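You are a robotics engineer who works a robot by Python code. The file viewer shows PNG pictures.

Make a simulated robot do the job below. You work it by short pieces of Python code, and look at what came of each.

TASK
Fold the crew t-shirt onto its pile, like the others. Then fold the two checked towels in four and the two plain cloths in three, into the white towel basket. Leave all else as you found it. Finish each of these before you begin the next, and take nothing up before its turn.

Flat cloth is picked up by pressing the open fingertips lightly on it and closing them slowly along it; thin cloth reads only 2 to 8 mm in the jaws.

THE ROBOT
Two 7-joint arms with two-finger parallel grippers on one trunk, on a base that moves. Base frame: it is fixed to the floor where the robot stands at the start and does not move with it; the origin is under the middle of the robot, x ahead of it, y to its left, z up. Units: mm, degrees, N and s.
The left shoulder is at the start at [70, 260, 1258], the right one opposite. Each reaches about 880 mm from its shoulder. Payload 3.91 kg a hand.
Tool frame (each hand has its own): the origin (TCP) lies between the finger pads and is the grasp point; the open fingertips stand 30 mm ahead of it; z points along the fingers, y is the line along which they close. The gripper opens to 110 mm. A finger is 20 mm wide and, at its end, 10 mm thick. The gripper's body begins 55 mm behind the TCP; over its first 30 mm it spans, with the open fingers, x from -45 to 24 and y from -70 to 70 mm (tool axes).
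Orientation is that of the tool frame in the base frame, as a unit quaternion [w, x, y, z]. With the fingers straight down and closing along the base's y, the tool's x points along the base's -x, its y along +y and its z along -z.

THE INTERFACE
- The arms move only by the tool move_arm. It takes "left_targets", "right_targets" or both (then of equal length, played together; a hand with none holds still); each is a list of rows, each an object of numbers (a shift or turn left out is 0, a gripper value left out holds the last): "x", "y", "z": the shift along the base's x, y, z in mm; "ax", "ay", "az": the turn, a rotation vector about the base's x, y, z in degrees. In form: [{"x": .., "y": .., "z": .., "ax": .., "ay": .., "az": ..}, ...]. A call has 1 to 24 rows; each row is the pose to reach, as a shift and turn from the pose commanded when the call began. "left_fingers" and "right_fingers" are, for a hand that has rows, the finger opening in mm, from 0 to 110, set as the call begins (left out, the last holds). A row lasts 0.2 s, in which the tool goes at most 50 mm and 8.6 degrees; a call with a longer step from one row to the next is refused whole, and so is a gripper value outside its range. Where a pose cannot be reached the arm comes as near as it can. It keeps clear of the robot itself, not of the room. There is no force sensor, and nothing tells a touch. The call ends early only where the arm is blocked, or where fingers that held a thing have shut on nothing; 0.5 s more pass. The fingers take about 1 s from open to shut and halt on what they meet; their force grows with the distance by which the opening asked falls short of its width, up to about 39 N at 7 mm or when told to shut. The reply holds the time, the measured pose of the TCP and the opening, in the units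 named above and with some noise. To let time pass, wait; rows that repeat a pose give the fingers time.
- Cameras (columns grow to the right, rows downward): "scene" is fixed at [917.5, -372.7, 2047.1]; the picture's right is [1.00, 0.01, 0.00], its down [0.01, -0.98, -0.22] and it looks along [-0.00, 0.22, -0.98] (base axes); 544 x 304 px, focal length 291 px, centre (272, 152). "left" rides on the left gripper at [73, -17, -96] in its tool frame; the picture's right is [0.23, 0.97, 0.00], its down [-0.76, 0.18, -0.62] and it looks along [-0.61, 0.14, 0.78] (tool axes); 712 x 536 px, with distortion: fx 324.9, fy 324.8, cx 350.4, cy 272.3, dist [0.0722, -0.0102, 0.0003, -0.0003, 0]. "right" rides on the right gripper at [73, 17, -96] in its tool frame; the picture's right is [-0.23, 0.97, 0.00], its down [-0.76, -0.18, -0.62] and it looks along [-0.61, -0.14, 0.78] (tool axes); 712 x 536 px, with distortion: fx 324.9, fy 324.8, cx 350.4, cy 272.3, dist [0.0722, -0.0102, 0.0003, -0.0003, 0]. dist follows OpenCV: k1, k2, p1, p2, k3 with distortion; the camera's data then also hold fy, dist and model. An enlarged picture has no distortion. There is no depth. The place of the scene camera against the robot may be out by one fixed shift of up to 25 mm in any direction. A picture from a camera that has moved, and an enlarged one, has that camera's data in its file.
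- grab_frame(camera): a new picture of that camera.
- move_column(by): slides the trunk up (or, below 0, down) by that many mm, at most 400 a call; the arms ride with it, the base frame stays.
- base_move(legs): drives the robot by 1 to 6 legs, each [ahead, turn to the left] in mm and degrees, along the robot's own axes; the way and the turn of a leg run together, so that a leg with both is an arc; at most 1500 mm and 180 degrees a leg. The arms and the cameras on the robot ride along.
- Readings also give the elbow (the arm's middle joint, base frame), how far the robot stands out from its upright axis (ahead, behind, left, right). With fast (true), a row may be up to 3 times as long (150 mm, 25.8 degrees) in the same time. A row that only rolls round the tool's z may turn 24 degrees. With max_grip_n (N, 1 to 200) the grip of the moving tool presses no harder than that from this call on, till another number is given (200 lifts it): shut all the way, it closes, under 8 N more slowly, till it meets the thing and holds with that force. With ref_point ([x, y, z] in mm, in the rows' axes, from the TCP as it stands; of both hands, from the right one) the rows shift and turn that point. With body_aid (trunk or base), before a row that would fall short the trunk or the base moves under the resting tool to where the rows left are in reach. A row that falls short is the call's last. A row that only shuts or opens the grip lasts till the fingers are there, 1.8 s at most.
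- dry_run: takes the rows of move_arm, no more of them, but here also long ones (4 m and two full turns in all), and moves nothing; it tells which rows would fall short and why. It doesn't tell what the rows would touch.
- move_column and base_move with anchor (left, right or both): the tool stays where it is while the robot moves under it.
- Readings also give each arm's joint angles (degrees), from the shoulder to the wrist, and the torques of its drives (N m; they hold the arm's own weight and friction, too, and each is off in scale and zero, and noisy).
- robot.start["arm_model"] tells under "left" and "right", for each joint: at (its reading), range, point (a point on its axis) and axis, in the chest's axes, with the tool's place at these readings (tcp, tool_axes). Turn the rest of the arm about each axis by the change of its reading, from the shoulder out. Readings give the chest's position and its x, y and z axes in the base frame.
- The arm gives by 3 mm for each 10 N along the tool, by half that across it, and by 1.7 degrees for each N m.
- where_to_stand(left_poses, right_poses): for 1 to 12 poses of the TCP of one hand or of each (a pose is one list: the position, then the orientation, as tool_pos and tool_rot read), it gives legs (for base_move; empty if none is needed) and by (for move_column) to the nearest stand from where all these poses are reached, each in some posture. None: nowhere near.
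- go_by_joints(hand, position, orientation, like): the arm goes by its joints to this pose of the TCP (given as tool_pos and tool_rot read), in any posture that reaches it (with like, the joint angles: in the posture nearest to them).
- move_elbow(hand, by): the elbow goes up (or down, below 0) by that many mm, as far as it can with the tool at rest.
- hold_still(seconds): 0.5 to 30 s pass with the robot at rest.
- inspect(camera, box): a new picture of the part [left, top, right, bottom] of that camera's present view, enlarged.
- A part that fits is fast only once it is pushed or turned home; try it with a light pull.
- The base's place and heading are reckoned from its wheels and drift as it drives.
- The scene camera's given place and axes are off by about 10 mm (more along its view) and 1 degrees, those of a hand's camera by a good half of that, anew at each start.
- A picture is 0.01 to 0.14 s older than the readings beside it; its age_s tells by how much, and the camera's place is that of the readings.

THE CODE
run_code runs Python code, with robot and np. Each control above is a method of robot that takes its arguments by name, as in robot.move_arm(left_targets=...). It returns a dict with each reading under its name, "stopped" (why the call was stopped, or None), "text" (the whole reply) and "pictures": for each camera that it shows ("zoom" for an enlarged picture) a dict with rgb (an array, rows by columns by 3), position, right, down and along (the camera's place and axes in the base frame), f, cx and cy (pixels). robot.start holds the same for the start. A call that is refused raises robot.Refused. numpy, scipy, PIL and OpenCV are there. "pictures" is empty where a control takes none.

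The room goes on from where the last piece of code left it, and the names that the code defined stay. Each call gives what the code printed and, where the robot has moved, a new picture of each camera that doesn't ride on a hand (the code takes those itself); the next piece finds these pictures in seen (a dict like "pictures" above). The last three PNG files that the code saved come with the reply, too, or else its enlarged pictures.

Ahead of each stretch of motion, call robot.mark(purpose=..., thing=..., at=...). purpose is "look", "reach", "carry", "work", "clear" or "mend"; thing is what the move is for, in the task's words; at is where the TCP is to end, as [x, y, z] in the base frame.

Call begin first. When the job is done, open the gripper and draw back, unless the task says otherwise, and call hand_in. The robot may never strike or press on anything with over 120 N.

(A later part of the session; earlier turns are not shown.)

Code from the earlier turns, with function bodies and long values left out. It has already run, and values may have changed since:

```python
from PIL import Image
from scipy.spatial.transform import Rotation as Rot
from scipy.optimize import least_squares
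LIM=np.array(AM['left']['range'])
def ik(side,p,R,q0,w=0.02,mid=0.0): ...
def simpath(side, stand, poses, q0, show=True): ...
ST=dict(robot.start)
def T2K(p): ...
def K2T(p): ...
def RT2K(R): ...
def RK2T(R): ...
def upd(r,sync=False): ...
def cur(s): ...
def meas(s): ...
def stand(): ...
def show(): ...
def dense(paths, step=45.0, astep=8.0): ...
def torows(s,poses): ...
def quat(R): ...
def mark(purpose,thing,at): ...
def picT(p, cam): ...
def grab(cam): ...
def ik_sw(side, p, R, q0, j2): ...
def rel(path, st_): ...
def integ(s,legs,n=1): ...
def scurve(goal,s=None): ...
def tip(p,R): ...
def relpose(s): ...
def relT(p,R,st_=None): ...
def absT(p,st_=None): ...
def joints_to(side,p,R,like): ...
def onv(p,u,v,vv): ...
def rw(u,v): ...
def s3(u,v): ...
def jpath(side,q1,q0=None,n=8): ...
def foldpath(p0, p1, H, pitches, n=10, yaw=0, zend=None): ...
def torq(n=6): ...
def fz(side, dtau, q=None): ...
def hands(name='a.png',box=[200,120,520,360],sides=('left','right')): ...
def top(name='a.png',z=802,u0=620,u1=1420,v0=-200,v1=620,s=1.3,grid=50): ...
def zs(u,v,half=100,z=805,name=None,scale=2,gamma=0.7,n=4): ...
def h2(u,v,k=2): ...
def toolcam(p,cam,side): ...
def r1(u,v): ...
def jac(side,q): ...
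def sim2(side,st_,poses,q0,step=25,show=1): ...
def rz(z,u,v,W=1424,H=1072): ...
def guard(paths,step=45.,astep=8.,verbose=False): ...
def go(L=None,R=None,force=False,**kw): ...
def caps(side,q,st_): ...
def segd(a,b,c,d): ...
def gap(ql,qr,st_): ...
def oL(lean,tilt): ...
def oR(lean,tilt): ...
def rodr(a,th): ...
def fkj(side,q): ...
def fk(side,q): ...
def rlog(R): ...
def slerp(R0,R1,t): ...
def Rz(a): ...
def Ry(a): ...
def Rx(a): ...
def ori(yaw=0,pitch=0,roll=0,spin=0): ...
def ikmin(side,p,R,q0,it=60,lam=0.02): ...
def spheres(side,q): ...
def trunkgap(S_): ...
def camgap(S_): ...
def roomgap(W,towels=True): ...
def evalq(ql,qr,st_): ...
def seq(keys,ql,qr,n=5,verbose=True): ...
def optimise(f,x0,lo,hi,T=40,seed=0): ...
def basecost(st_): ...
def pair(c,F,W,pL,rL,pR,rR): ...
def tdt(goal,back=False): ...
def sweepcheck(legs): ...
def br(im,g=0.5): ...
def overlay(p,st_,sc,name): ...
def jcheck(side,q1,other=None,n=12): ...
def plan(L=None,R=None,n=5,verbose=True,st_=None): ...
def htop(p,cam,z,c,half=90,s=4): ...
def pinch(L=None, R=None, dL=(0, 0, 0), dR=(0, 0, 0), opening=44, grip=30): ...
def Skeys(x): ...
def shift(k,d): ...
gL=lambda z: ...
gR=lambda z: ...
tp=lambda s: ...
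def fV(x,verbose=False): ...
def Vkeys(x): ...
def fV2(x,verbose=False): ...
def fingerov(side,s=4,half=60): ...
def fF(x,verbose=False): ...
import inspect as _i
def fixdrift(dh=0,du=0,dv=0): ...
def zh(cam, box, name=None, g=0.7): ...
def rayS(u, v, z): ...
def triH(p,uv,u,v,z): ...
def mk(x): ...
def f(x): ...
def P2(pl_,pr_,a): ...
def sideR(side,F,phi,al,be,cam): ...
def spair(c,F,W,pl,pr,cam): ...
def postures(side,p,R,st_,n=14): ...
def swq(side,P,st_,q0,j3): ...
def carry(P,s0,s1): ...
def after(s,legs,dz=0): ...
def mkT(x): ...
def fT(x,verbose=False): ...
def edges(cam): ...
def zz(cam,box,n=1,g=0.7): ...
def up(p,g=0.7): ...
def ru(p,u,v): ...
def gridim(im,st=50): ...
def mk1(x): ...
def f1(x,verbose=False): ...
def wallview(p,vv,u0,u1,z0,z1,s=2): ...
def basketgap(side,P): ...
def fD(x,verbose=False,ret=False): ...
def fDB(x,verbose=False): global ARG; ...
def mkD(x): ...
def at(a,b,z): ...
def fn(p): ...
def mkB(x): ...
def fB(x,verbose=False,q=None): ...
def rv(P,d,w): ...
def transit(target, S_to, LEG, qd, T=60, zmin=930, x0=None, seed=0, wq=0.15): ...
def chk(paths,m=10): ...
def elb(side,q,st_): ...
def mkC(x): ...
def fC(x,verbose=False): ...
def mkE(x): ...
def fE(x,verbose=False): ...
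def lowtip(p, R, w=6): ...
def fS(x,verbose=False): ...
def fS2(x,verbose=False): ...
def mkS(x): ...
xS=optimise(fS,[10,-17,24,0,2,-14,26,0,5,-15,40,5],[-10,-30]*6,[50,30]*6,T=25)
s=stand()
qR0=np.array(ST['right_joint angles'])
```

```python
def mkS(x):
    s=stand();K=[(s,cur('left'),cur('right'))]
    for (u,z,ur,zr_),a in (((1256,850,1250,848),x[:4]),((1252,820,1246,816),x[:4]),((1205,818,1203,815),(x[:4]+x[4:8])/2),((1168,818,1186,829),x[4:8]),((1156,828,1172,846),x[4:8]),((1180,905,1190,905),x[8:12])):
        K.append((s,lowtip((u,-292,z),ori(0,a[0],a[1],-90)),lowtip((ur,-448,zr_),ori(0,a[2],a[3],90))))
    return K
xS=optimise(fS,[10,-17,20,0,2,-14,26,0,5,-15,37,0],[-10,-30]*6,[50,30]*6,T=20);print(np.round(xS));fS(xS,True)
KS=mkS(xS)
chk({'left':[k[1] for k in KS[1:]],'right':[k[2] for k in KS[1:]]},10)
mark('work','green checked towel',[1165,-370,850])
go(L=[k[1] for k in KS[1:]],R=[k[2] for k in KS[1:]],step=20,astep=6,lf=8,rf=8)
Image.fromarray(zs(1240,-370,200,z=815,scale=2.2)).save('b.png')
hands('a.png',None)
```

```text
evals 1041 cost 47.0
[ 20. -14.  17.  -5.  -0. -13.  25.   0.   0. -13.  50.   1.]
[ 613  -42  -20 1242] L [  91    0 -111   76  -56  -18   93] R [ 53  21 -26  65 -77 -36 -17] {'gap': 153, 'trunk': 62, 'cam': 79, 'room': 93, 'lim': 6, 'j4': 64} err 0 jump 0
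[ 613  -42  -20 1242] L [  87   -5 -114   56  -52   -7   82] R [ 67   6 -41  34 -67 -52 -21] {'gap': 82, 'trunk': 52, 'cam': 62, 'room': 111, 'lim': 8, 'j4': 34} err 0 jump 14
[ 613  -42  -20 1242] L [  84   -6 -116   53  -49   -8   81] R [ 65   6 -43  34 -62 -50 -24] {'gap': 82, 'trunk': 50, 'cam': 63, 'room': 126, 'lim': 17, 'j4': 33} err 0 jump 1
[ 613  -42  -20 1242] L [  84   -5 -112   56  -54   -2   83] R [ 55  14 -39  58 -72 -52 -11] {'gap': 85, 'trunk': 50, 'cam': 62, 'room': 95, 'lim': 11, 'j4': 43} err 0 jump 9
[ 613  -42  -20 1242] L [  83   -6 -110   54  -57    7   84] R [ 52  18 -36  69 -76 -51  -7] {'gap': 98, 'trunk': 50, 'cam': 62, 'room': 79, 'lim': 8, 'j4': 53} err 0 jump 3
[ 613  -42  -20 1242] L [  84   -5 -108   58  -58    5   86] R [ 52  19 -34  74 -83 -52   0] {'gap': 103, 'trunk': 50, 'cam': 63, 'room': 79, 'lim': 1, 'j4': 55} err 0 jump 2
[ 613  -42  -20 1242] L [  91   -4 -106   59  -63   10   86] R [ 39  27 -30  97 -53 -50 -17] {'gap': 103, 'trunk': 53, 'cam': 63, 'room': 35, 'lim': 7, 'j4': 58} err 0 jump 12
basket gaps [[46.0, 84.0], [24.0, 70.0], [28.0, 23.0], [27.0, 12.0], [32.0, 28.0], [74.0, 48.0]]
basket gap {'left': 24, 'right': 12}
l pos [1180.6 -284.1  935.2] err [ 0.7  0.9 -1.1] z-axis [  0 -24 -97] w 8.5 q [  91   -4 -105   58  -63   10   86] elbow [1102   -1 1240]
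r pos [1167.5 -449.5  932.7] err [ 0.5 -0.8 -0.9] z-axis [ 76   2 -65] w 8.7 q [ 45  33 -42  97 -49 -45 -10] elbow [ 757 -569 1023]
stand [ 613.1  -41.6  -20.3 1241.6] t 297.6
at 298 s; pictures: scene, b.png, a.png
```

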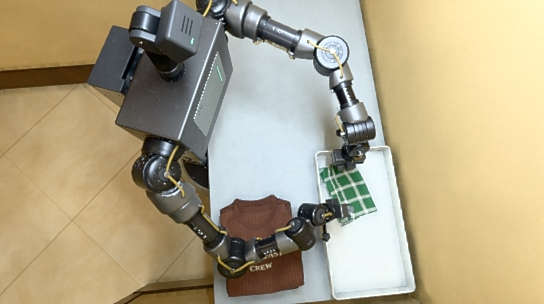

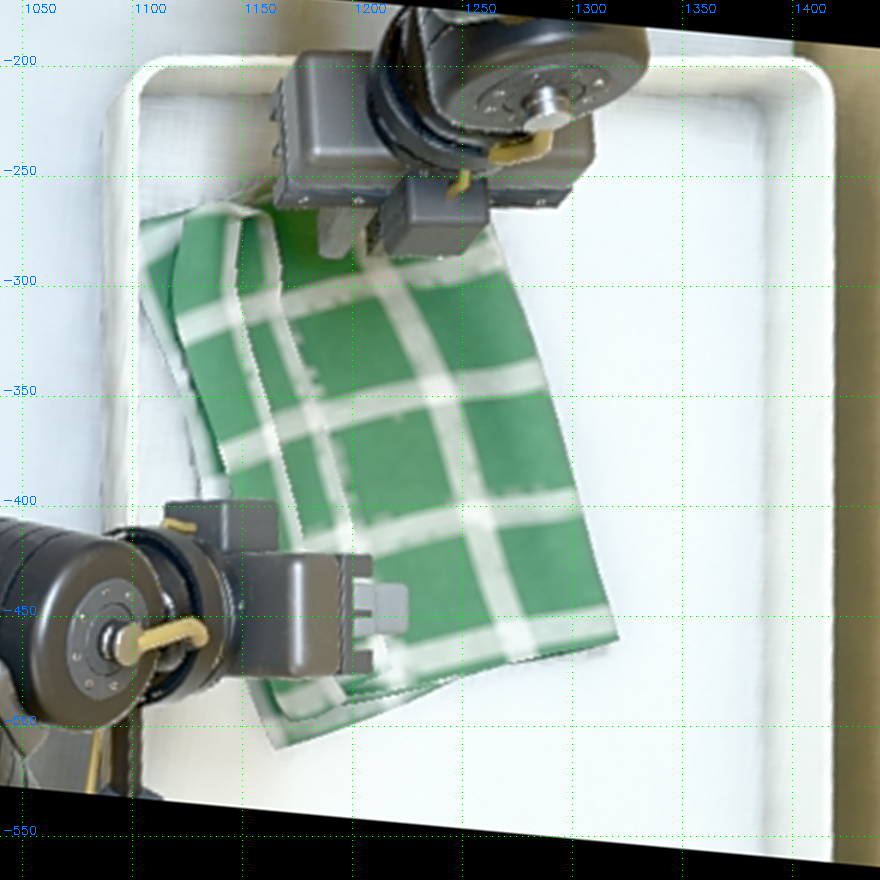

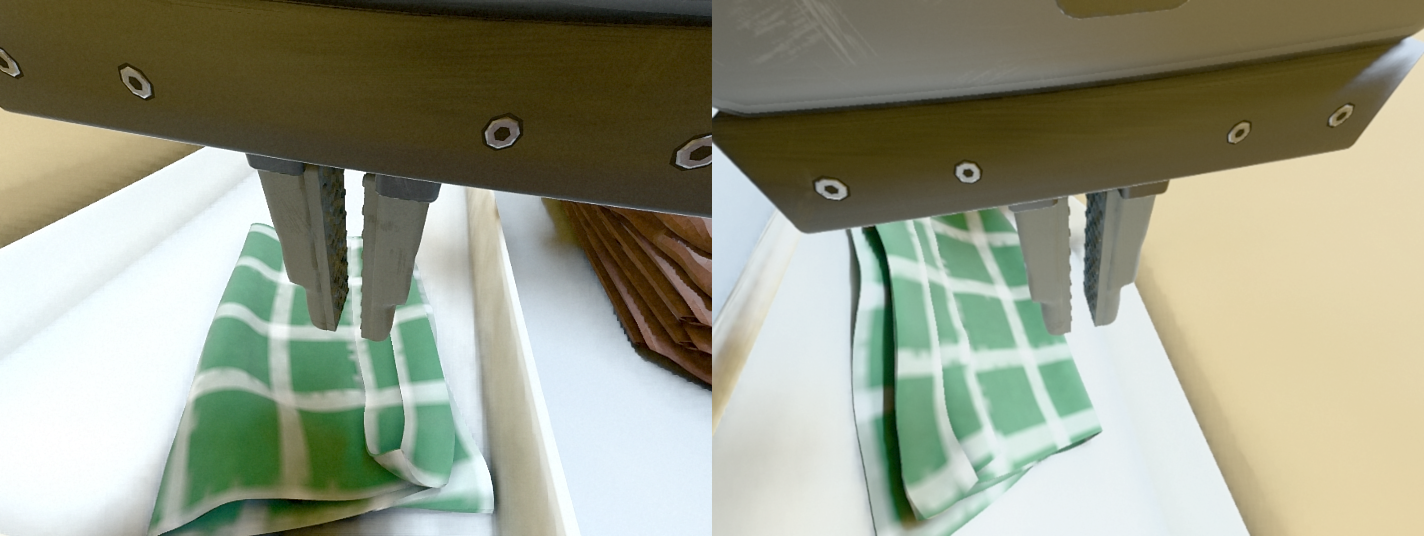

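```python
import time
PL0,PR0=np.array([1172,-323.]),np.array([1206,-433.]);PL1,PR1=np.array([1264,-298.]),np.array([1264,-413.])
def mkM(x):
    s=stand();a=x.reshape(-1,2)
    L=lambda p,z,i,sp=0:lowtip((*p,z),ori(0,*a[i],-90+sp));R=lambda p,z,i,sp=0:lowtip((*p,z),ori(0,*a[i],90+sp))
    K=[(cur('left'),cur('right')),(L(PL0,850,0,12),R(PR0,850,1,12)),(L(PL0,807,0,12),R(PR0,807,1,12)),(L(PL1,807,2),R(PR1,807,3)),
       (L(PL1+[-78,0],811,4),R(PR1,807,3)),(L(PL1+[-78,0],835,4),R(PR1,807,3)),(L(PL1+[-20,0],807,2),R(PR1,807,3)),
       (L(PL1+[-20,0],807,2),R(PR1+[-68,0],811,5)),(L(PL1+[-20,0],900,6),R(PR1+[-60,0],900,7))]
    return [(s,*k) for k in K]
def fM(x,verbose=False):
    K=mkM(x);c,out=seq(K,np.array(ST['left_joint angles']),np.array(ST['right_joint angles']),n=2,verbose=verbose)
    a=x.reshape(-1,2);c+=0.1*np.abs(a[:6]).sum()+0.1*(np.abs(a[0]-a[2]).sum()+np.abs(a[1]-a[3]).sum())
    for ql,qr in out: c+=sum(3*max(0,-7-q[1]) for q in (ql,qr))
    g=[[basketgap('left',k[1]),basketgap('right',k[2])] for k in K[1:]]
    c+=4*np.maximum(0,14-np.array(g)).sum()
    if verbose: print('basket gaps',np.round(g).tolist())
    return c
xM=optimise(fM,[5,-18,25,5,12,-18,25,5,3,-16,24,3,10,-16,40,5],[-10,-30]*8,[50,30]*8,T=40);print(np.round(xM).reshape(-1,2).tolist());fM(xM,True)
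```

```text
evals 2182 cost 56.9
[[-2.0, -18.0], [24.0, -0.0], [10.0, -15.0], [23.0, -0.0], [0.0, -17.0], [19.0, 0.0], [16.0, -14.0], [35.0, 10.0]]
[ 613  -42  -20 1242] L [  91   -4 -105   59  -64   10   86] R [ 45  32 -42  97 -48 -46 -10] {'gap': 107, 'trunk': 55, 'cam': 69, 'room': 67, 'lim': 19, 'j4': 58} err 0 jump 0
[ 613  -42  -20 1242] L [  83   -7 -104   49  -58    9   92] R [ 61  18 -50  65 -75 -43  -9] {'gap': 57, 'trunk': 47, 'cam': 70, 'room': 93, 'lim': 9, 'j4': 49} err 0 jump 18
[ 613  -42  -20 1242] L [  79   -9 -107   43  -55   10   89] R [ 58  18 -53  62 -66 -42 -16] {'gap': 57, 'trunk': 42, 'cam': 73, 'room': 106, 'lim': 13, 'j4': 43} err 0 jump 4
[ 613  -42  -20 1242] L [  81  -12 -120   31  -49   13   73] R [ 64   7 -52  38 -58 -39 -18] {'gap': 61, 'trunk': 37, 'cam': 74, 'room': 98, 'lim': 10, 'j4': 30} err 0 jump 13
[ 613  -42  -20 1242] L [  81   -5 -110   51  -53    8   80] R [ 64   7 -52  38 -58 -39 -18] {'gap': 65, 'trunk': 46, 'cam': 76, 'room': 115, 'lim': 15, 'j4': 38} err 0 jump 11
[ 613  -42  -20 1242] L [  84   -3 -108   54  -55    8   82] R [ 64   7 -52  38 -58 -39 -18] {'gap': 61, 'trunk': 53, 'cam': 76, 'room': 115, 'lim': 19, 'j4': 38} err 0 jump 1
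[ 613  -42  -20 1242] L [  81   -9 -115   41  -50    6   76] R [ 64   7 -52  38 -58 -39 -18] {'gap': 63, 'trunk': 44, 'cam': 76, 'room': 115, 'lim': 14, 'j4': 38} err 0 jump 7
[ 613  -42  -20 1242] L [  81   -9 -115   41  -50    6   76] R [ 58  13 -48  58 -75 -46  -2] {'gap': 65, 'trunk': 44, 'cam': 69, 'room': 107, 'lim': 9, 'j4': 41} err 0 jump 11
[ 613  -42  -20 1242] L [  92   -5 -110   58  -58   -2   84] R [ 54  22 -38  80 -74 -38  -1] {'gap': 74, 'trunk': 50, 'cam': 73, 'room': 98, 'lim': 8, 'j4': 50} err 0 jump 12
basket gaps [[52.0, 38.0], [14.0, 14.0], [13.0, 73.0], [17.0, 73.0], [41.0, 73.0], [13.0, 73.0], [13.0, 18.0], [78.0, 66.0]]
at 298 s; pictures: none, as the robot has not moved
```

```python
KM=mkM(xM)
chk({'left':[k[1] for k in KM[1:3]],'right':[k[2] for k in KM[1:3]]},10)
mark('mend','green checked towel',[1264,-355,835])
go(L=[KM[1][1],(KM[2][1][0]+[0,0,8],KM[2][1][1]),KM[2][1]],R=[KM[1][2],(KM[2][2][0]+[0,0,8],KM[2][2][1]),KM[2][2]],step=25,astep=7)
hands('a.png',[130,150,600,500])
```

```text
basket gap {'left': 14, 'right': 14}
l pos [1172.4 -313.2  840.2] err [-0.5  0.5  0.9] z-axis [ -3 -31 -95] w 1.6 q [  79  -10 -106   42  -55    9   88] elbow [1073  -31 1162]
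r pos [1194.2 -433.4  843.2] err [ 0.3 -0.5  3.2] z-axis [ 40   0 -92] w 8.5 q [ 58  18 -53  62 -67 -41 -16] elbow [ 858 -507 1064]
stand [ 613.1  -41.7  -20.3 1241.7] t 300.1
at 300 s; pictures: scene, a.png
```

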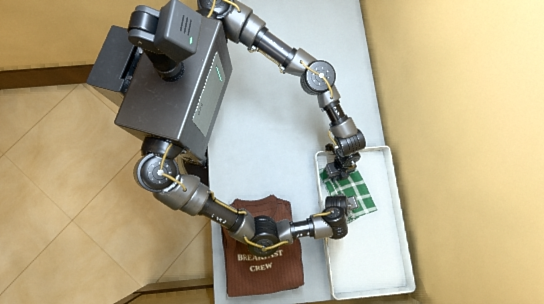

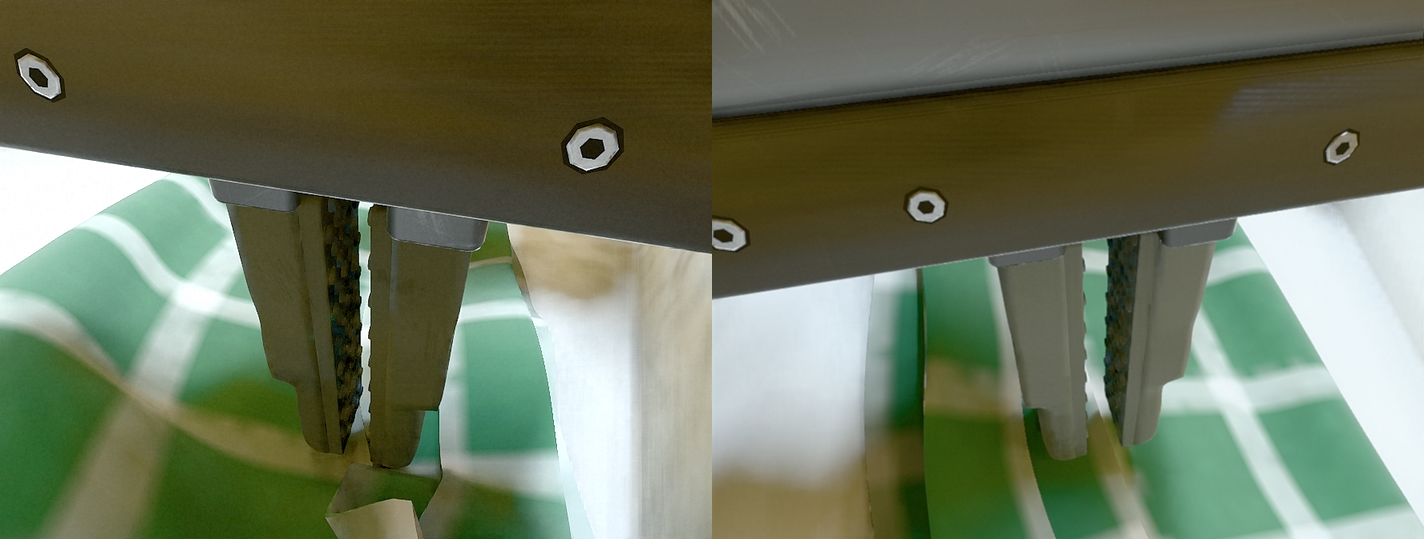

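```python
hands('a.png',None)
zl=zz('left',[200,270,540,525])
Image.fromarray(up(zl,.55)).save('b.png')
Image.fromarray(zs(1200,-370,160,z=815,scale=2.2)).save('c.png')
```

```text
at 300 s; pictures: a.png, b.png, c.png
```

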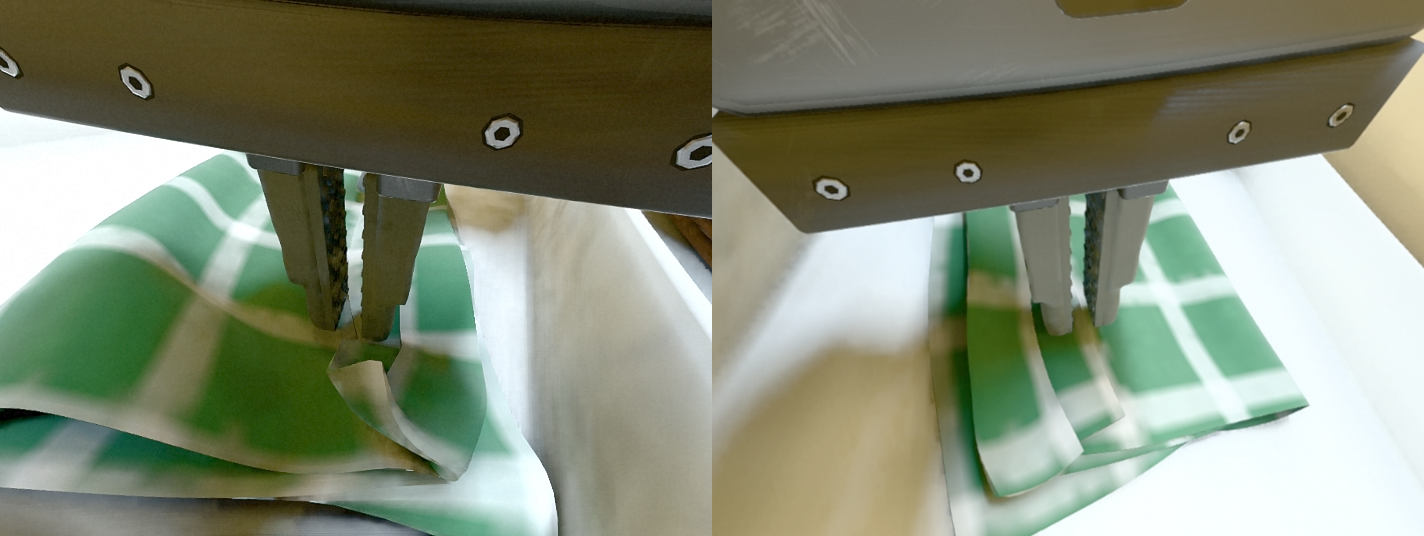

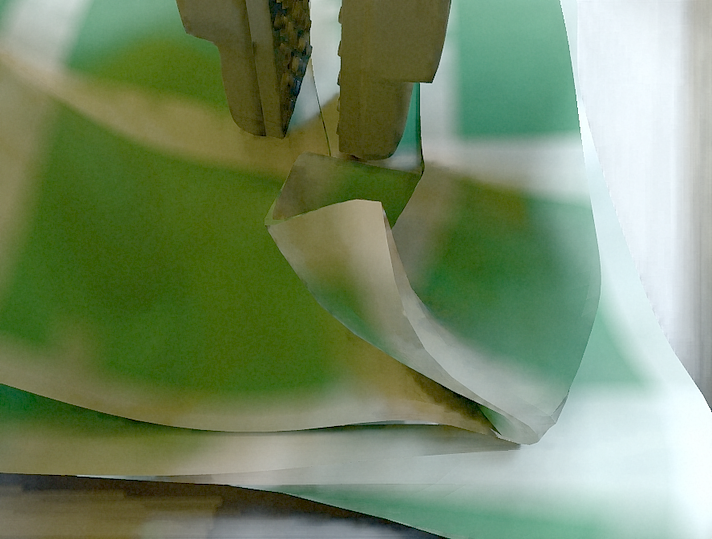

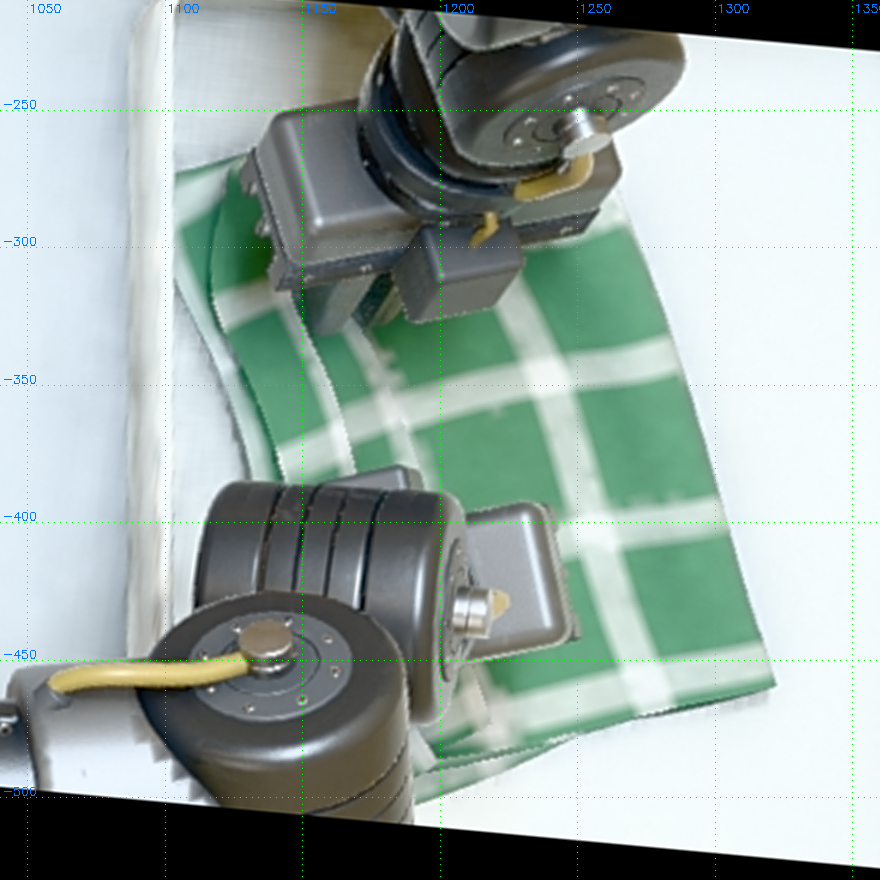

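```python
s=stand();qR0=np.array(ST['right_joint angles']);qL0=np.array(ST['left_joint angles'])
def swz(side,P,s,q,z):
    p,R=relT(*P,s)
    def r(q):
        pp,RRr,pts=fk(side,q)
        return np.concatenate([pp-p,5*np.degrees(Rot.from_matrix(RRr@R.T).as_rotvec()),[0.1*(absT(pts[3],s)[2]-z)]])
    return least_squares(r,q,bounds=(LIM[:,0]+1,LIM[:,1]-1)).x
tL,tR=tp('left'),tp('right');print(tL,tR)
for dz in (110,140):
    q=swz('right',cur('right'),s,qR0,1064+dz);print(dz,np.round(q),np.round(elb('right',q,s)))
    for rr in (0,10):
        A=(tip((1212,-319,809.5),ori(0,-1,-20,-90)),tip((1205,-433,806.5+rr*.17),ori(0,-1,rr,90)))
        B=tuple((P[0]+[-38,0,0],P[1]) for P in A);C=tuple((P[0]+[0,0,60],P[1]) for P in B)
        seq([(s,cur('left'),cur('right')),(s,*A),(s,*B),(s,*C)],qL0,q)
        print([[round(basketgap('left',k[0])),round(basketgap('right',k[1]))] for k in (A,B)])
```

```text
[1172.  -323.   810.8] [1206.  -433.   812.5]
110 [  81.   19. -107.   68.  -47.  -12.   15.] [ 892. -527. 1174.]
[ 613  -42  -20 1242] L [  79   -9 -106   43  -56    9   88] R [  81   19 -107   68  -47  -12   15] {'gap': 57, 'trunk': 42, 'cam': 100, 'room': 114, 'lim': 13, 'j4': 42} err 0 jump 0
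[ 613  -42  -20 1242] L [  79  -11 -113   33  -50   19   74] R [  81   -9 -147   21  -46   51   36] {'gap': 41, 'trunk': 38, 'cam': 103, 'room': 116, 'lim': 0, 'j4': 18} err 71 jump 25
[ 613  -42  -20 1242] L [  80   -6 -108   49  -51    8   79] R [  86    2 -129   43  -59   25   29] {'gap': 48, 'trunk': 41, 'cam': 105, 'room': 116, 'lim': 0, 'j4': 23} err 10 jump 6
[ 613  -42  -20 1242] L [  85   -3 -104   57  -56    7   83] R [  93    5 -126   51  -64   25   30] {'gap': 71, 'trunk': 50, 'cam': 106, 'room': 122, 'lim': 17, 'j4': 44} err 0 jump 1
[[6, 55], [6, 23]]
[ 613  -42  -20 1242] L [  79   -9 -106   43  -56    9   88] R [  81   19 -107   68  -47  -12   15] {'gap': 57, 'trunk': 42, 'cam': 100, 'room': 114, 'lim': 13, 'j4': 42} err 0 jump 0
[ 613  -42  -20 1242] L [  79  -11 -113   33  -50   19   74] R [  81   -5 -147   19  -36   60   40] {'gap': 56, 'trunk': 38, 'cam': 104, 'room': 116, 'lim': 0, 'j4': 17} err 70 jump 26
[ 613  -42  -20 1242] L [  80   -6 -108   49  -51    8   79] R [  86    5 -131   41  -52   37   28] {'gap': 81, 'trunk': 41, 'cam': 105, 'room': 116, 'lim': 0, 'j4': 22} err 18 jump 5
[ 613  -42  -20 1242] L [  85   -3 -104   57  -56    7   83] R [  93    8 -128   49  -57   35   29] {'gap': 90, 'trunk': 50, 'cam': 106, 'room': 122, 'lim': 16, 'j4': 42} err 0 jump 2
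[[6, 54], [6, 20]]
140 [  87.   17. -122.   70.  -39.   -7.   24.] [ 904. -517. 1204.]
[ 613  -42  -20 1242] L [  79   -9 -106   43  -56    9   88] R [  87   17 -122   70  -39   -7   24] {'gap': 57, 'trunk': 42, 'cam': 104, 'room': 114, 'lim': 13, 'j4': 42} err 0 jump 0
[ 613  -42  -20 1242] L [  79  -11 -113   33  -50   19   74] R [  81   -9 -147   21  -46   51   36] {'gap': 41, 'trunk': 38, 'cam': 105, 'room': 116, 'lim': 0, 'j4': 20} err 71 jump 22
[ 613  -42  -20 1242] L [  80   -6 -108   49  -51    8   79] R [  86    2 -129   43  -59   25   29] {'gap': 48, 'trunk': 41, 'cam': 105, 'room': 116, 'lim': 0, 'j4': 23} err 10 jump 6
[ 613  -42  -20 1242] L [  85   -3 -104   57  -56    7   83] R [  93    5 -126   51  -63   25   30] {'gap': 71, 'trunk': 50, 'cam': 106, 'room': 122, 'lim': 17, 'j4': 44} err 0 jump 1
[[6, 55], [6, 23]]
[ 613  -42  -20 1242] L [  79   -9 -106   43  -56    9   88] R [  87   17 -122   70  -39   -7   24] {'gap': 57, 'trunk': 42, 'cam': 104, 'room': 114, 'lim': 13, 'j4': 42} err 0 jump 0
[ 613  -42  -20 1242] L [  79  -11 -113   33  -50   19   74] R [  81   -5 -147   19  -36   60   40] {'gap': 56, 'trunk': 38, 'cam': 104, 'room': 116, 'lim': 0, 'j4': 19} err 70 jump 21
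[ 613  -42  -20 1242] L [  80   -6 -108   49  -51    8   79] R [  86    5 -131   41  -52   37   28] {'gap': 81, 'trunk': 41, 'cam': 105, 'room': 116, 'lim': 0, 'j4': 22} err 18 jump 5
[ 613  -42  -20 1242] L [  85   -3 -104   57  -56    7   83] R [  93    8 -128   49  -57   35   29] {'gap': 90, 'trunk': 50, 'cam': 106, 'room': 122, 'lim': 16, 'j4': 42} err 0 jump 2
[[6, 54], [6, 20]]
at 300 s; pictures: none, as the robot has not moved
```

```python
A=tip((1208,-318,809.3),ori(0,-1,-16,-90));Rn=cur('right');R1=(Rn[0]+[3,0,1.5],Rn[1]);R2=(Rn[0]+[-5,-12,45],Rn[1])
B=(A[0]+[-38,0,0],A[1])
plan([A,A,B],[R1,R2,R2]);print(basketgap('left',A),basketgap('left',B),basketgap('right',R2))
go(L=[A],R=[R1],step=12,astep=4)
go(R=[R2],step=25,quiet=True)
hands('a.png',None)
Image.fromarray(zs(1220,-370,160,z=815,scale=2.2)).save('c.png')
```

```text
[ 613  -42  -20 1242] L [  79   -9 -106   43  -56    9   88] R [ 58  18 -53  62 -66 -42 -16] {'gap': 57, 'trunk': 42, 'cam': 73, 'room': 107, 'lim': 13, 'j4': 42} err 0 jump 0
[ 613  -42  -20 1242] L [  79  -17 -120   25  -53   25   74] R [ 58  17 -53  61 -66 -41 -16] {'gap': 57, 'trunk': 27, 'cam': 73, 'room': 107, 'lim': 6, 'j4': 24} err 0 jump 4
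[ 613  -42  -20 1242] L [  79  -17 -120   25  -53   25   74] R [ 61  19 -50  66 -75 -42 -10] {'gap': 63, 'trunk': 27, 'cam': 73, 'room': 112, 'lim': 6, 'j4': 24} err 0 jump 1
[ 613  -42  -20 1242] L [  80  -10 -109   44  -55   10   79] R [ 61  19 -50  66 -75 -42 -10] {'gap': 79, 'trunk': 30, 'cam': 73, 'room': 118, 'lim': 8, 'j4': 28} err 0 jump 4
13.57875522269444 13.57875522269444 37.904772748499525
l pos [1208.7 -309.6  840.1] err [0.2 0.1 2. ] z-axis [ -2 -29 -96] w 7.6 q [  80  -17 -122   24  -51   28   76] elbow [1044  -68 1161]
r pos [1197.1 -432.8  843.3] err [0.2 0.1 1.8] z-axis [ 40   0 -92] w 8.5 q [ 58  18 -53  61 -66 -41 -17] elbow [ 861 -505 1066]
stand [ 613.1  -41.7  -20.3 1241.8] t 302.1
at 304 s; pictures: scene, a.png, c.png
```

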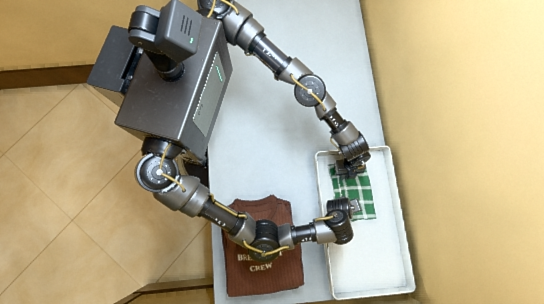

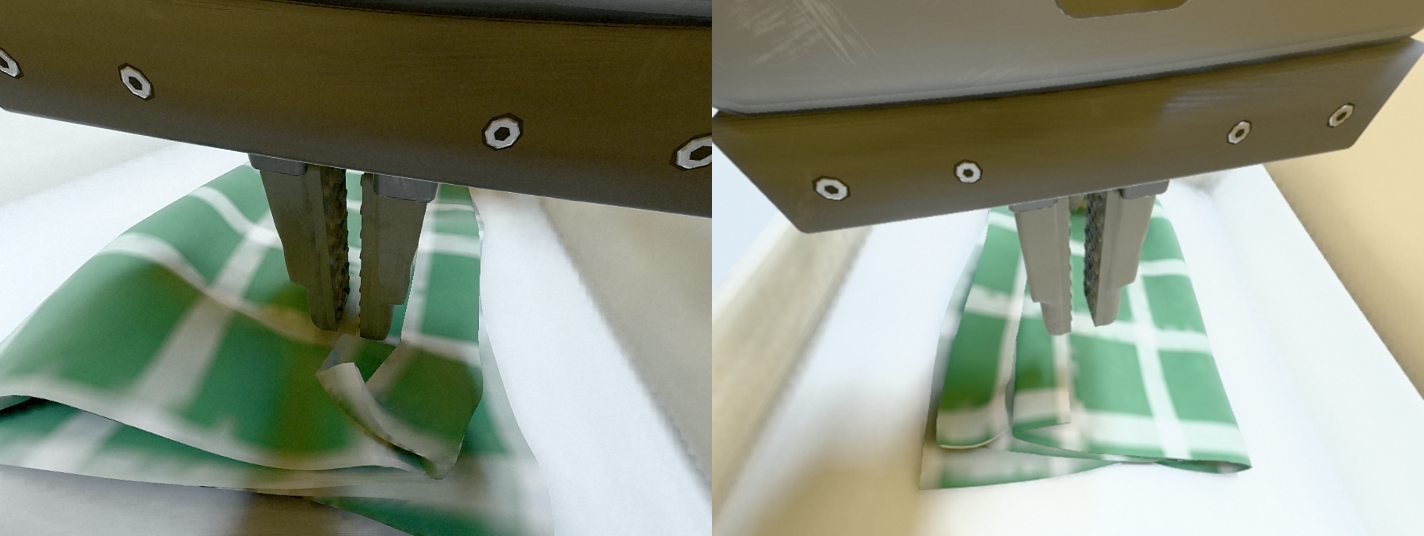

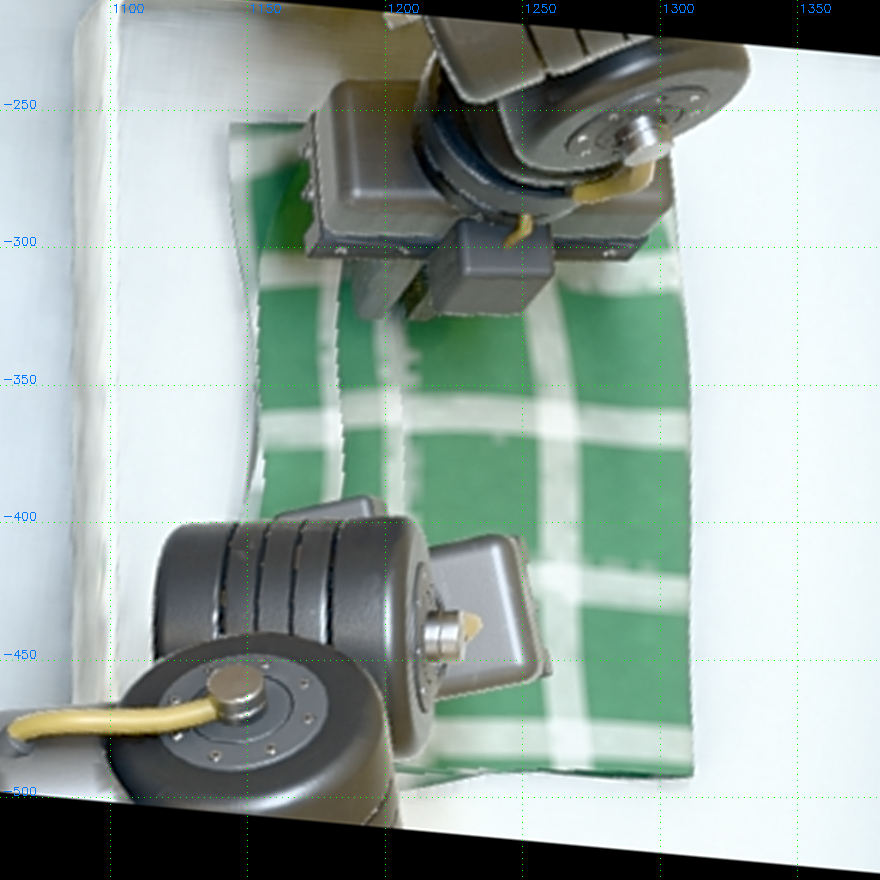

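```python
zr=zz('right',[190,330,420,500]);zr2=zz('right',[380,380,560,500])
Image.fromarray(np.hstack([up(zr,.8),up(zr2,.8)])).save('a.png')
Image.fromarray(wallview(zz('right',[170,330,560,520]),-492,1120,1340,790,860,6)).save('b.png')
```

```text
at 304 s; pictures: a.png, b.png
```

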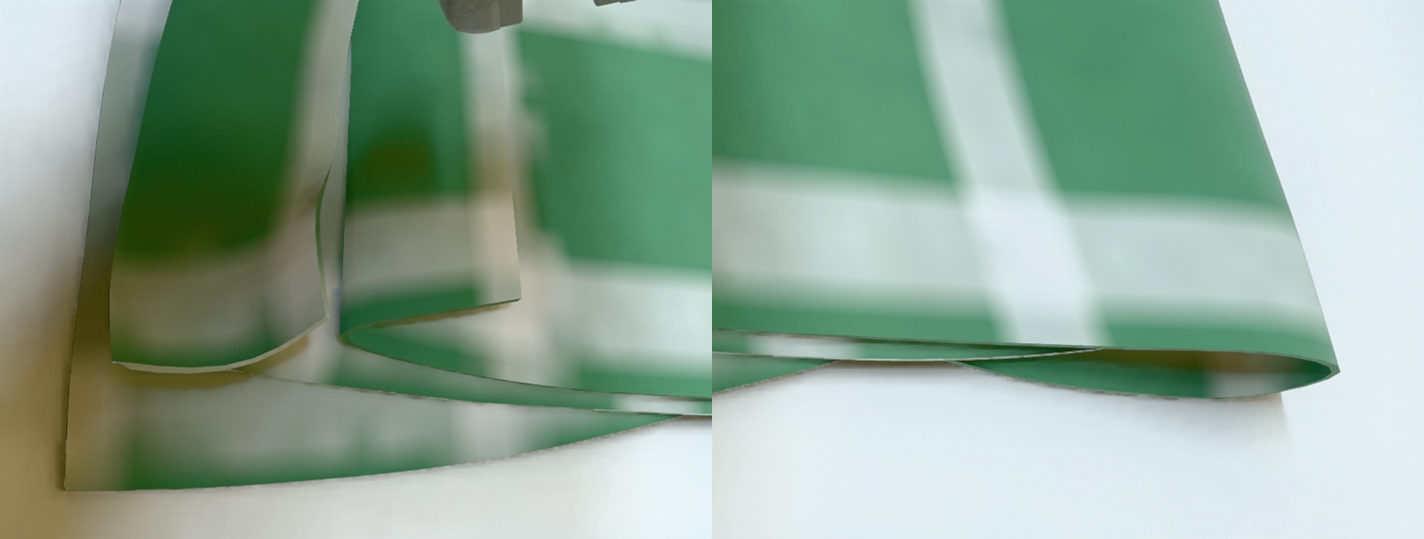

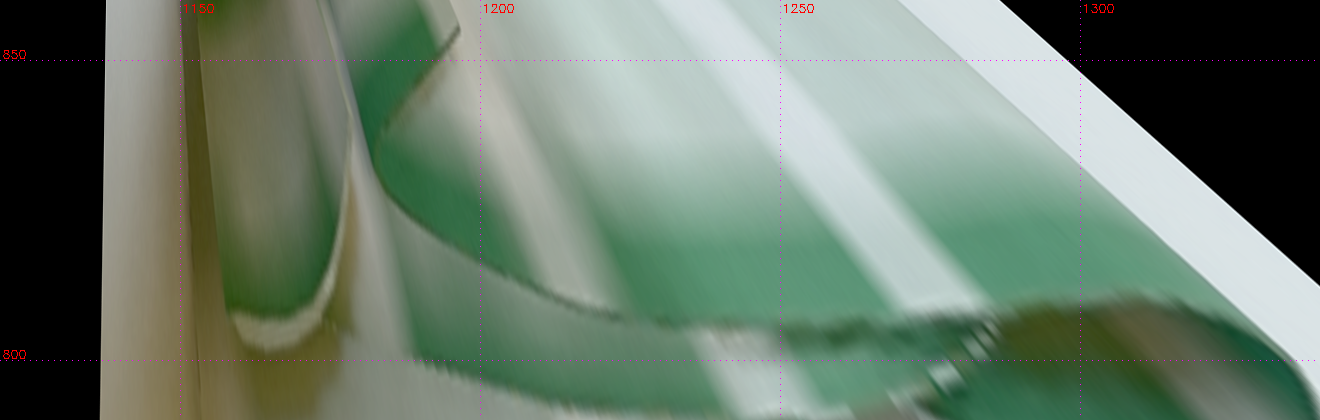

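```python
P=cur('left')
mark('work','green checked towel',P[0]+[-39,0,0])
go(L=[(P[0]+[-10*i*0.975,0,0.15*i],P[1]) for i in (1,2,3,4)],lf=86,step=45,max_grip_n=200,force=True)
hands('a.png',None)
Image.fromarray(zs(1220,-370,160,z=815,scale=2.2)).save('c.png')
```

```text
l pos [1170.6 -309.5  839.9] err [1.1 0.2 1.2] z-axis [ -1 -28 -96] w 86.2 q [  80  -10 -110   45  -54   10   80] elbow [1075  -32 1171]
r pos [1190.1 -445.2  883.6] err [ 1.2 -0.3 -1.4] z-axis [ 40   0 -92] w 8.7 q [ 61  20 -50  65 -75 -41 -11] elbow [ 861 -519 1083]
stand [ 613.1  -41.6  -20.3 1241.7] t 305.1
at 305 s; pictures: scene, a.png, c.png
```

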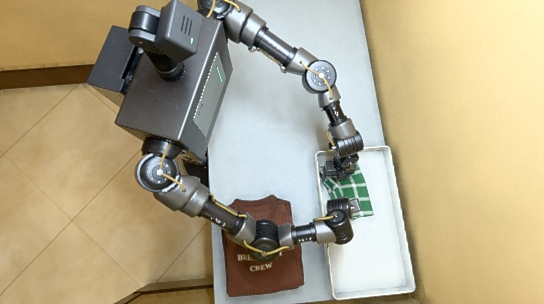

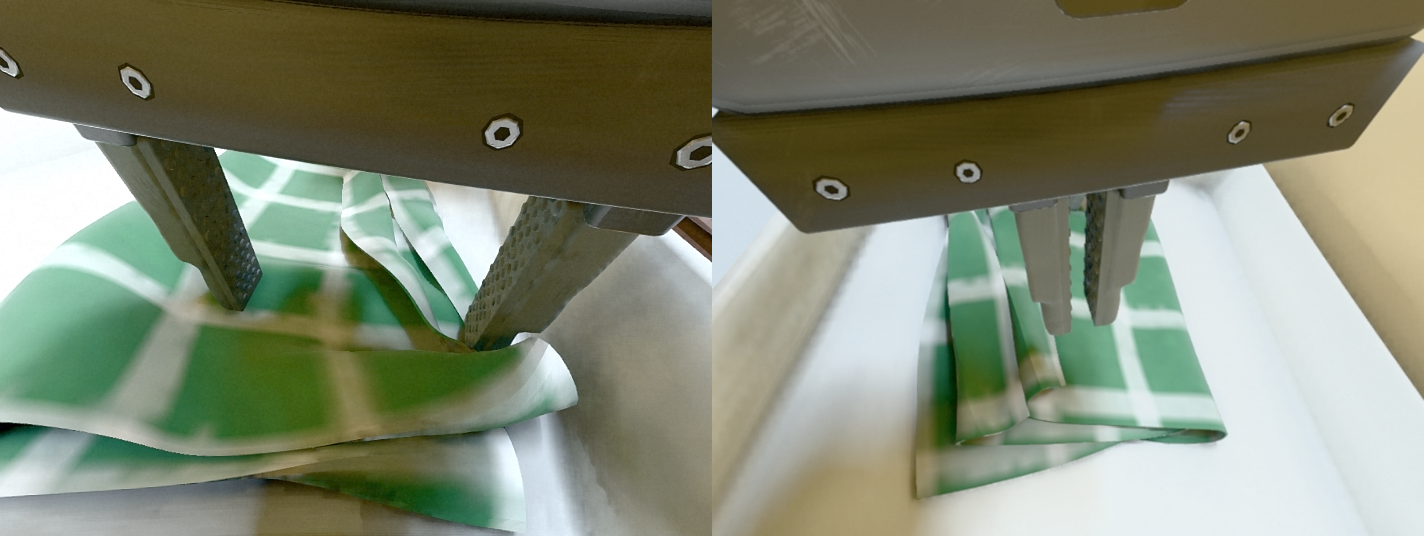

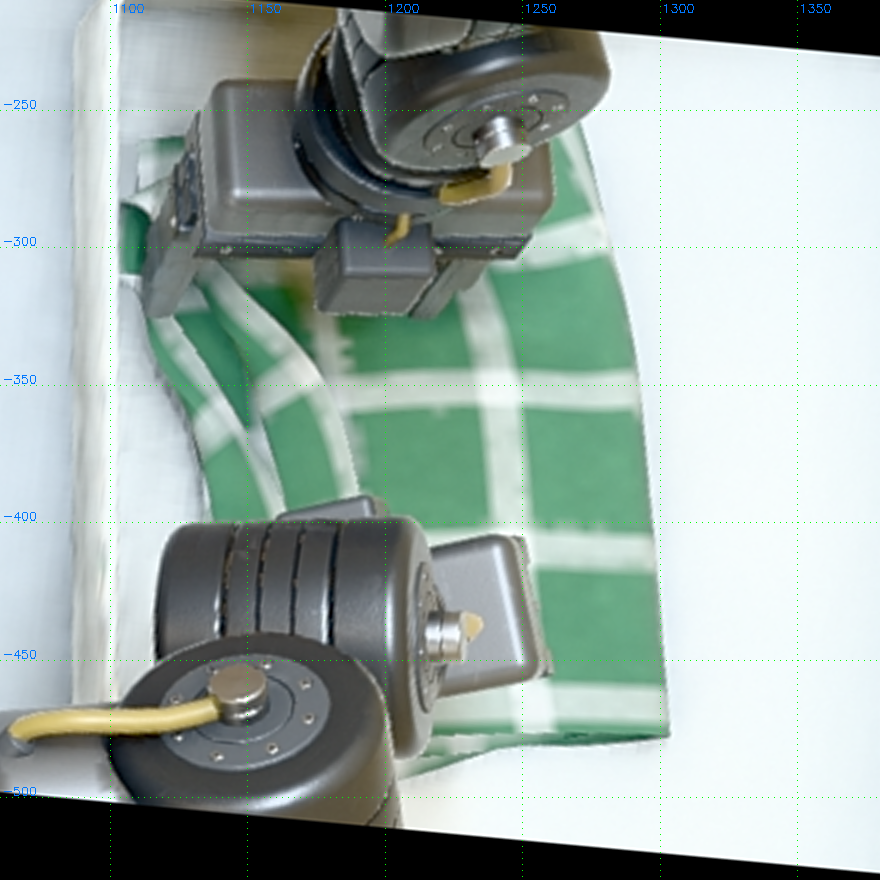

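```python
s=stand();qR0=np.array(ST['right_joint angles']);qL0=np.array(ST['left_joint angles']);PLc=cur('left')
def mkP(x):
    Lp=(PLc[0]+[36,0,-0.6],PLc[1]);sp=x[1];v=x[2]
    R=lambda u,z,p,r:lowtip((u,v,z),ori(0,p,r,sp),w=WO)
    K=[(PLc,cur('right')),(Lp,R(1250,850,x[3],x[5])),(Lp,R(1250,810,x[3],x[5])),(Lp,R(1150,810,x[4],x[6])),(Lp,R(1160,890,x[7],x[6]))]
    return [(s,*k) for k in K]
def fP(x,verbose=False):
    K=mkP(x);q=swz('right',cur('right'),s,qR0,1083+x[0]) if verbose else QS[int(round(x[0]/10))]
    c,out=seq(K,qL0,q,n=3,verbose=verbose)
    g=[basketgap('right',k[2]) for k in K[1:]];c+=4*np.maximum(0,14-np.array(g)).sum()+0.1*(x[3]+x[4])+0.2*abs(x[2]+425)+(1 if WO>20 else 0.1)*(abs(x[5])+abs(x[6]))+0.02*x[0]
    E=np.array([elb('right',o[1],s) for o in out]);c+=0.4*np.maximum(0,-575-E[:,1]).sum()
    if verbose: print('gaps',np.round(g),np.round(E).astype(int).tolist())
    return c
QS=[swz('right',cur('right'),s,qR0,1083+10*i) for i in range(15)]
for WO,l1,h1 in ((8,30,90),(56,-0.1,0.1)):
    xx=optimise(fP,[90,h1,-430,25,15,0,0,25],[0,l1,-445,0,0,-15,-15,0],[140,h1,-410,50,40,25,25,50],T=20);print(WO,np.round(xx));fP(xx,True)
    if WO==8: xP8=xx
    else: xP56=xx
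```

```text
evals 1891 cost 45.1
8 [  85.   90. -425.   17.    2.   -0.   -0.   14.]
[ 613  -42  -20 1242] L [  80  -10 -110   45  -55   10   80] R [ 78  24 -90  71 -59 -18  10] {'gap': 79, 'trunk': 41, 'cam': 95, 'room': 97, 'lim': 13, 'j4': 45} err 0 jump 0
[ 613  -42  -20 1242] L [  79  -16 -118   26  -53   23   74] R [ 80   7 -91  38 -64  -8  10] {'gap': 62, 'trunk': 28, 'cam': 97, 'room': 119, 'lim': 7, 'j4': 26} err 0 jump 14
[ 613  -42  -20 1242] L [  79  -16 -118   26  -53   23   74] R [ 77   4 -93  32 -60  -6   6] {'gap': 56, 'trunk': 28, 'cam': 103, 'room': 119, 'lim': 7, 'j4': 26} err 0 jump 2
[ 613  -42  -20 1242] L [  79  -16 -118   26  -53   23   74] R [ 77  11 -90  48 -78  -8  16] {'gap': 57, 'trunk': 28, 'cam': 102, 'room': 99, 'lim': 6, 'j4': 26} err 0 jump 6
[ 613  -42  -20 1242] L [  79  -16 -118   26  -53   23   74] R [ 80  22 -83  75 -78 -17  29] {'gap': 62, 'trunk': 28, 'cam': 98, 'room': 101, 'lim': 6, 'j4': 26} err 0 jump 11
gaps [86. 72. 20. 49.] [[875, -548, 1168], [934, -451, 1177], [936, -433, 1154], [919, -474, 1155], [884, -540, 1184]]
evals 1809 cost 60.7
56 [  85.    0. -440.   22.   15.    2.   -0.   30.]
[ 613  -42  -20 1242] L [  80  -10 -110   45  -55   10   80] R [ 78  24 -90  71 -59 -18  10] {'gap': 79, 'trunk': 41, 'cam': 95, 'room': 97, 'lim': 13, 'j4': 45} err 0 jump 0
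[ 613  -42  -20 1242] L [  79  -16 -118   26  -53   23   74] R [ 71  13 -65  44 -66 -26  86] {'gap': 58, 'trunk': 28, 'cam': 97, 'room': 115, 'lim': 7, 'j4': 26} err 0 jump 26
[ 613  -42  -20 1242] L [  79  -16 -118   26  -53   23   74] R [ 69  11 -67  40 -60 -25  82] {'gap': 52, 'trunk': 28, 'cam': 104, 'room': 119, 'lim': 7, 'j4': 26} err 0 jump 1
[ 613  -42  -20 1242] L [  79  -16 -118   26  -53   23   74] R [ 63  22 -63  68 -78 -33 102] {'gap': 50, 'trunk': 28, 'cam': 104, 'room': 40, 'lim': 6, 'j4': 26} err 0 jump 11
[ 613  -42  -20 1242] L [  79  -16 -118   26  -53   23   74] R [ 62  30 -58  89 -76 -38 110] {'gap': 66, 'trunk': 28, 'cam': 104, 'room': 43, 'lim': 6, 'j4': 26} err 0 jump 8
gaps [59. 29. 17. 60.] [[875, -548, 1168], [907, -486, 1133], [906, -474, 1115], [856, -531, 1089], [822, -572, 1097]]
at 305 s; pictures: none, as the robot has not moved
```

```python
WO=8;K=mkP(xP8)
mark('mend','green checked towel',[1150,-425,840])
r=upd(robot.move_elbow(hand='right',by=85.));show()
Lp=(K[1][1][0]+[0,0,-2],K[1][1][1])
plan([Lp]*4,[k[2] for k in K[1:]])
go(L=[Lp,Lp],R=[K[1][2],K[2][2]],step=20,force=True)
hands('a.png',None)
```

```text
l pos [1170.2 -309.6  839.9] err [0.7 0.1 1.2] z-axis [ -1 -28 -96] w 86.2 q [  80  -10 -110   45  -54   10   80] elbow [1075  -32 1170]
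r pos [1190.3 -445.3  883.9] err [ 1.3 -0.4 -1.1] z-axis [ 40   0 -92] w 8.7 q [ 78  24 -89  70 -60 -19   8] elbow [ 874 -546 1165]
stand [ 613.1  -41.6  -20.3 1241.6] t 306.6
[ 613  -42  -20 1242] L [  80  -10 -110   45  -55   10   80] R [ 78  24 -89  71 -60 -19   9] {'gap': 79, 'trunk': 41, 'cam': 95, 'room': 97, 'lim': 13, 'j4': 45} err 0 jump 0
[ 613  -42  -20 1242] L [  79  -16 -118   26  -53   24   74] R [ 80   7 -90  38 -65  -9   9] {'gap': 62, 'trunk': 28, 'cam': 96, 'room': 111, 'lim': 6, 'j4': 25} err 0 jump 9
[ 613  -42  -20 1242] L [  79  -16 -118   26  -53   24   74] R [ 77   4 -92  32 -60  -7   5] {'gap': 56, 'trunk': 28, 'cam': 102, 'room': 117, 'lim': 6, 'j4': 25} err 0 jump 1
[ 613  -42  -20 1242] L [  79  -16 -118   26  -53   24   74] R [ 76  11 -89  47 -78  -9  15] {'gap': 57, 'trunk': 28, 'cam': 102, 'room': 99, 'lim': 5, 'j4': 25} err 0 jump 3
[ 613  -42  -20 1242] L [  79  -16 -118   26  -53   24   74] R [ 80  22 -82  74 -79 -17  28] {'gap': 60, 'trunk': 28, 'cam': 98, 'room': 100, 'lim': 5, 'j4': 25} err 0 jump 7
l pos [1205.9 -310.8  839.5] err [ 0.4 -1.   3.4] z-axis [ -1 -28 -96] w 85.8 q [  79  -17 -118   24  -53   24   74] elbow [1044  -67 1161]
r pos [1241.6 -425.3  841.8] err [ 0.4 -0.4 -0.7] z-axis [ 29   0 -96] w 8.7 q [ 76   3 -92  29 -60  -6   4] elbow [ 938 -427 1152]
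stand [ 613.1  -41.6  -20.3 1241.7] t 308.0
at 308 s; pictures: scene, a.png
```

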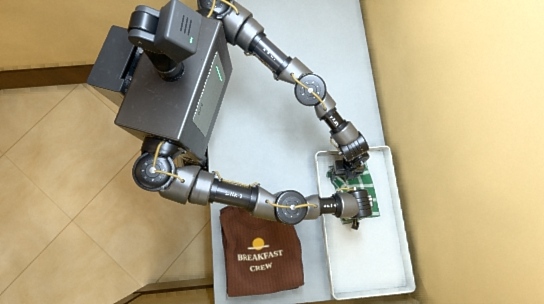

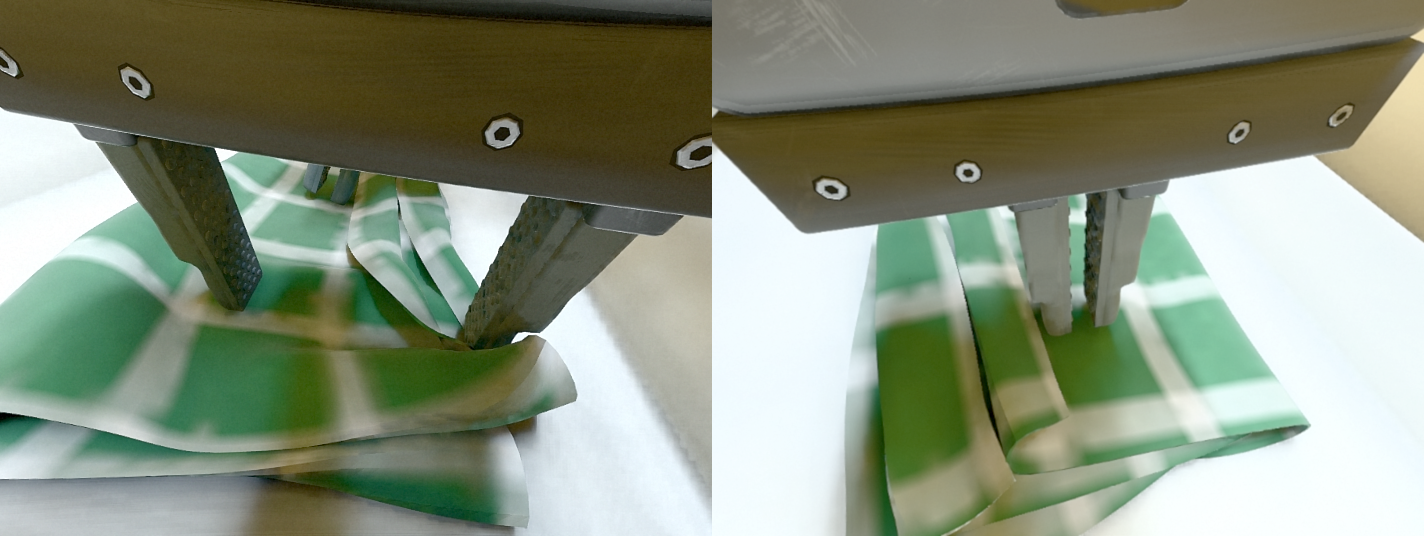

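```python
P3=(K[3][2][0]+[-8,0,-0.5],K[3][2][1]);print(basketgap('right',P3))
go(R=[P3],step=12,astep=4,force=True)
hands('a.png',None)
Image.fromarray(zs(1230,-370,160,z=815,scale=2.2)).save('c.png')
```

```text
13.481750705206196
l pos [1205.3 -311.4  839.6] err [-0.2 -1.7  3.5] z-axis [ -1 -28 -96] w 85.8 q [  79  -17 -119   24  -53   24   74] elbow [1044  -67 1161]
r pos [1142.4 -425.8  840.3] err [ 1.2 -0.8  0.5] z-axis [   3    0 -100] w 8.5 q [ 76  13 -90  51 -77  -8  17] elbow [ 914 -483 1154]
stand [ 613.1  -41.6  -20.3 1242. ] t 310.3
at 310 s; pictures: scene, a.png, c.png
```

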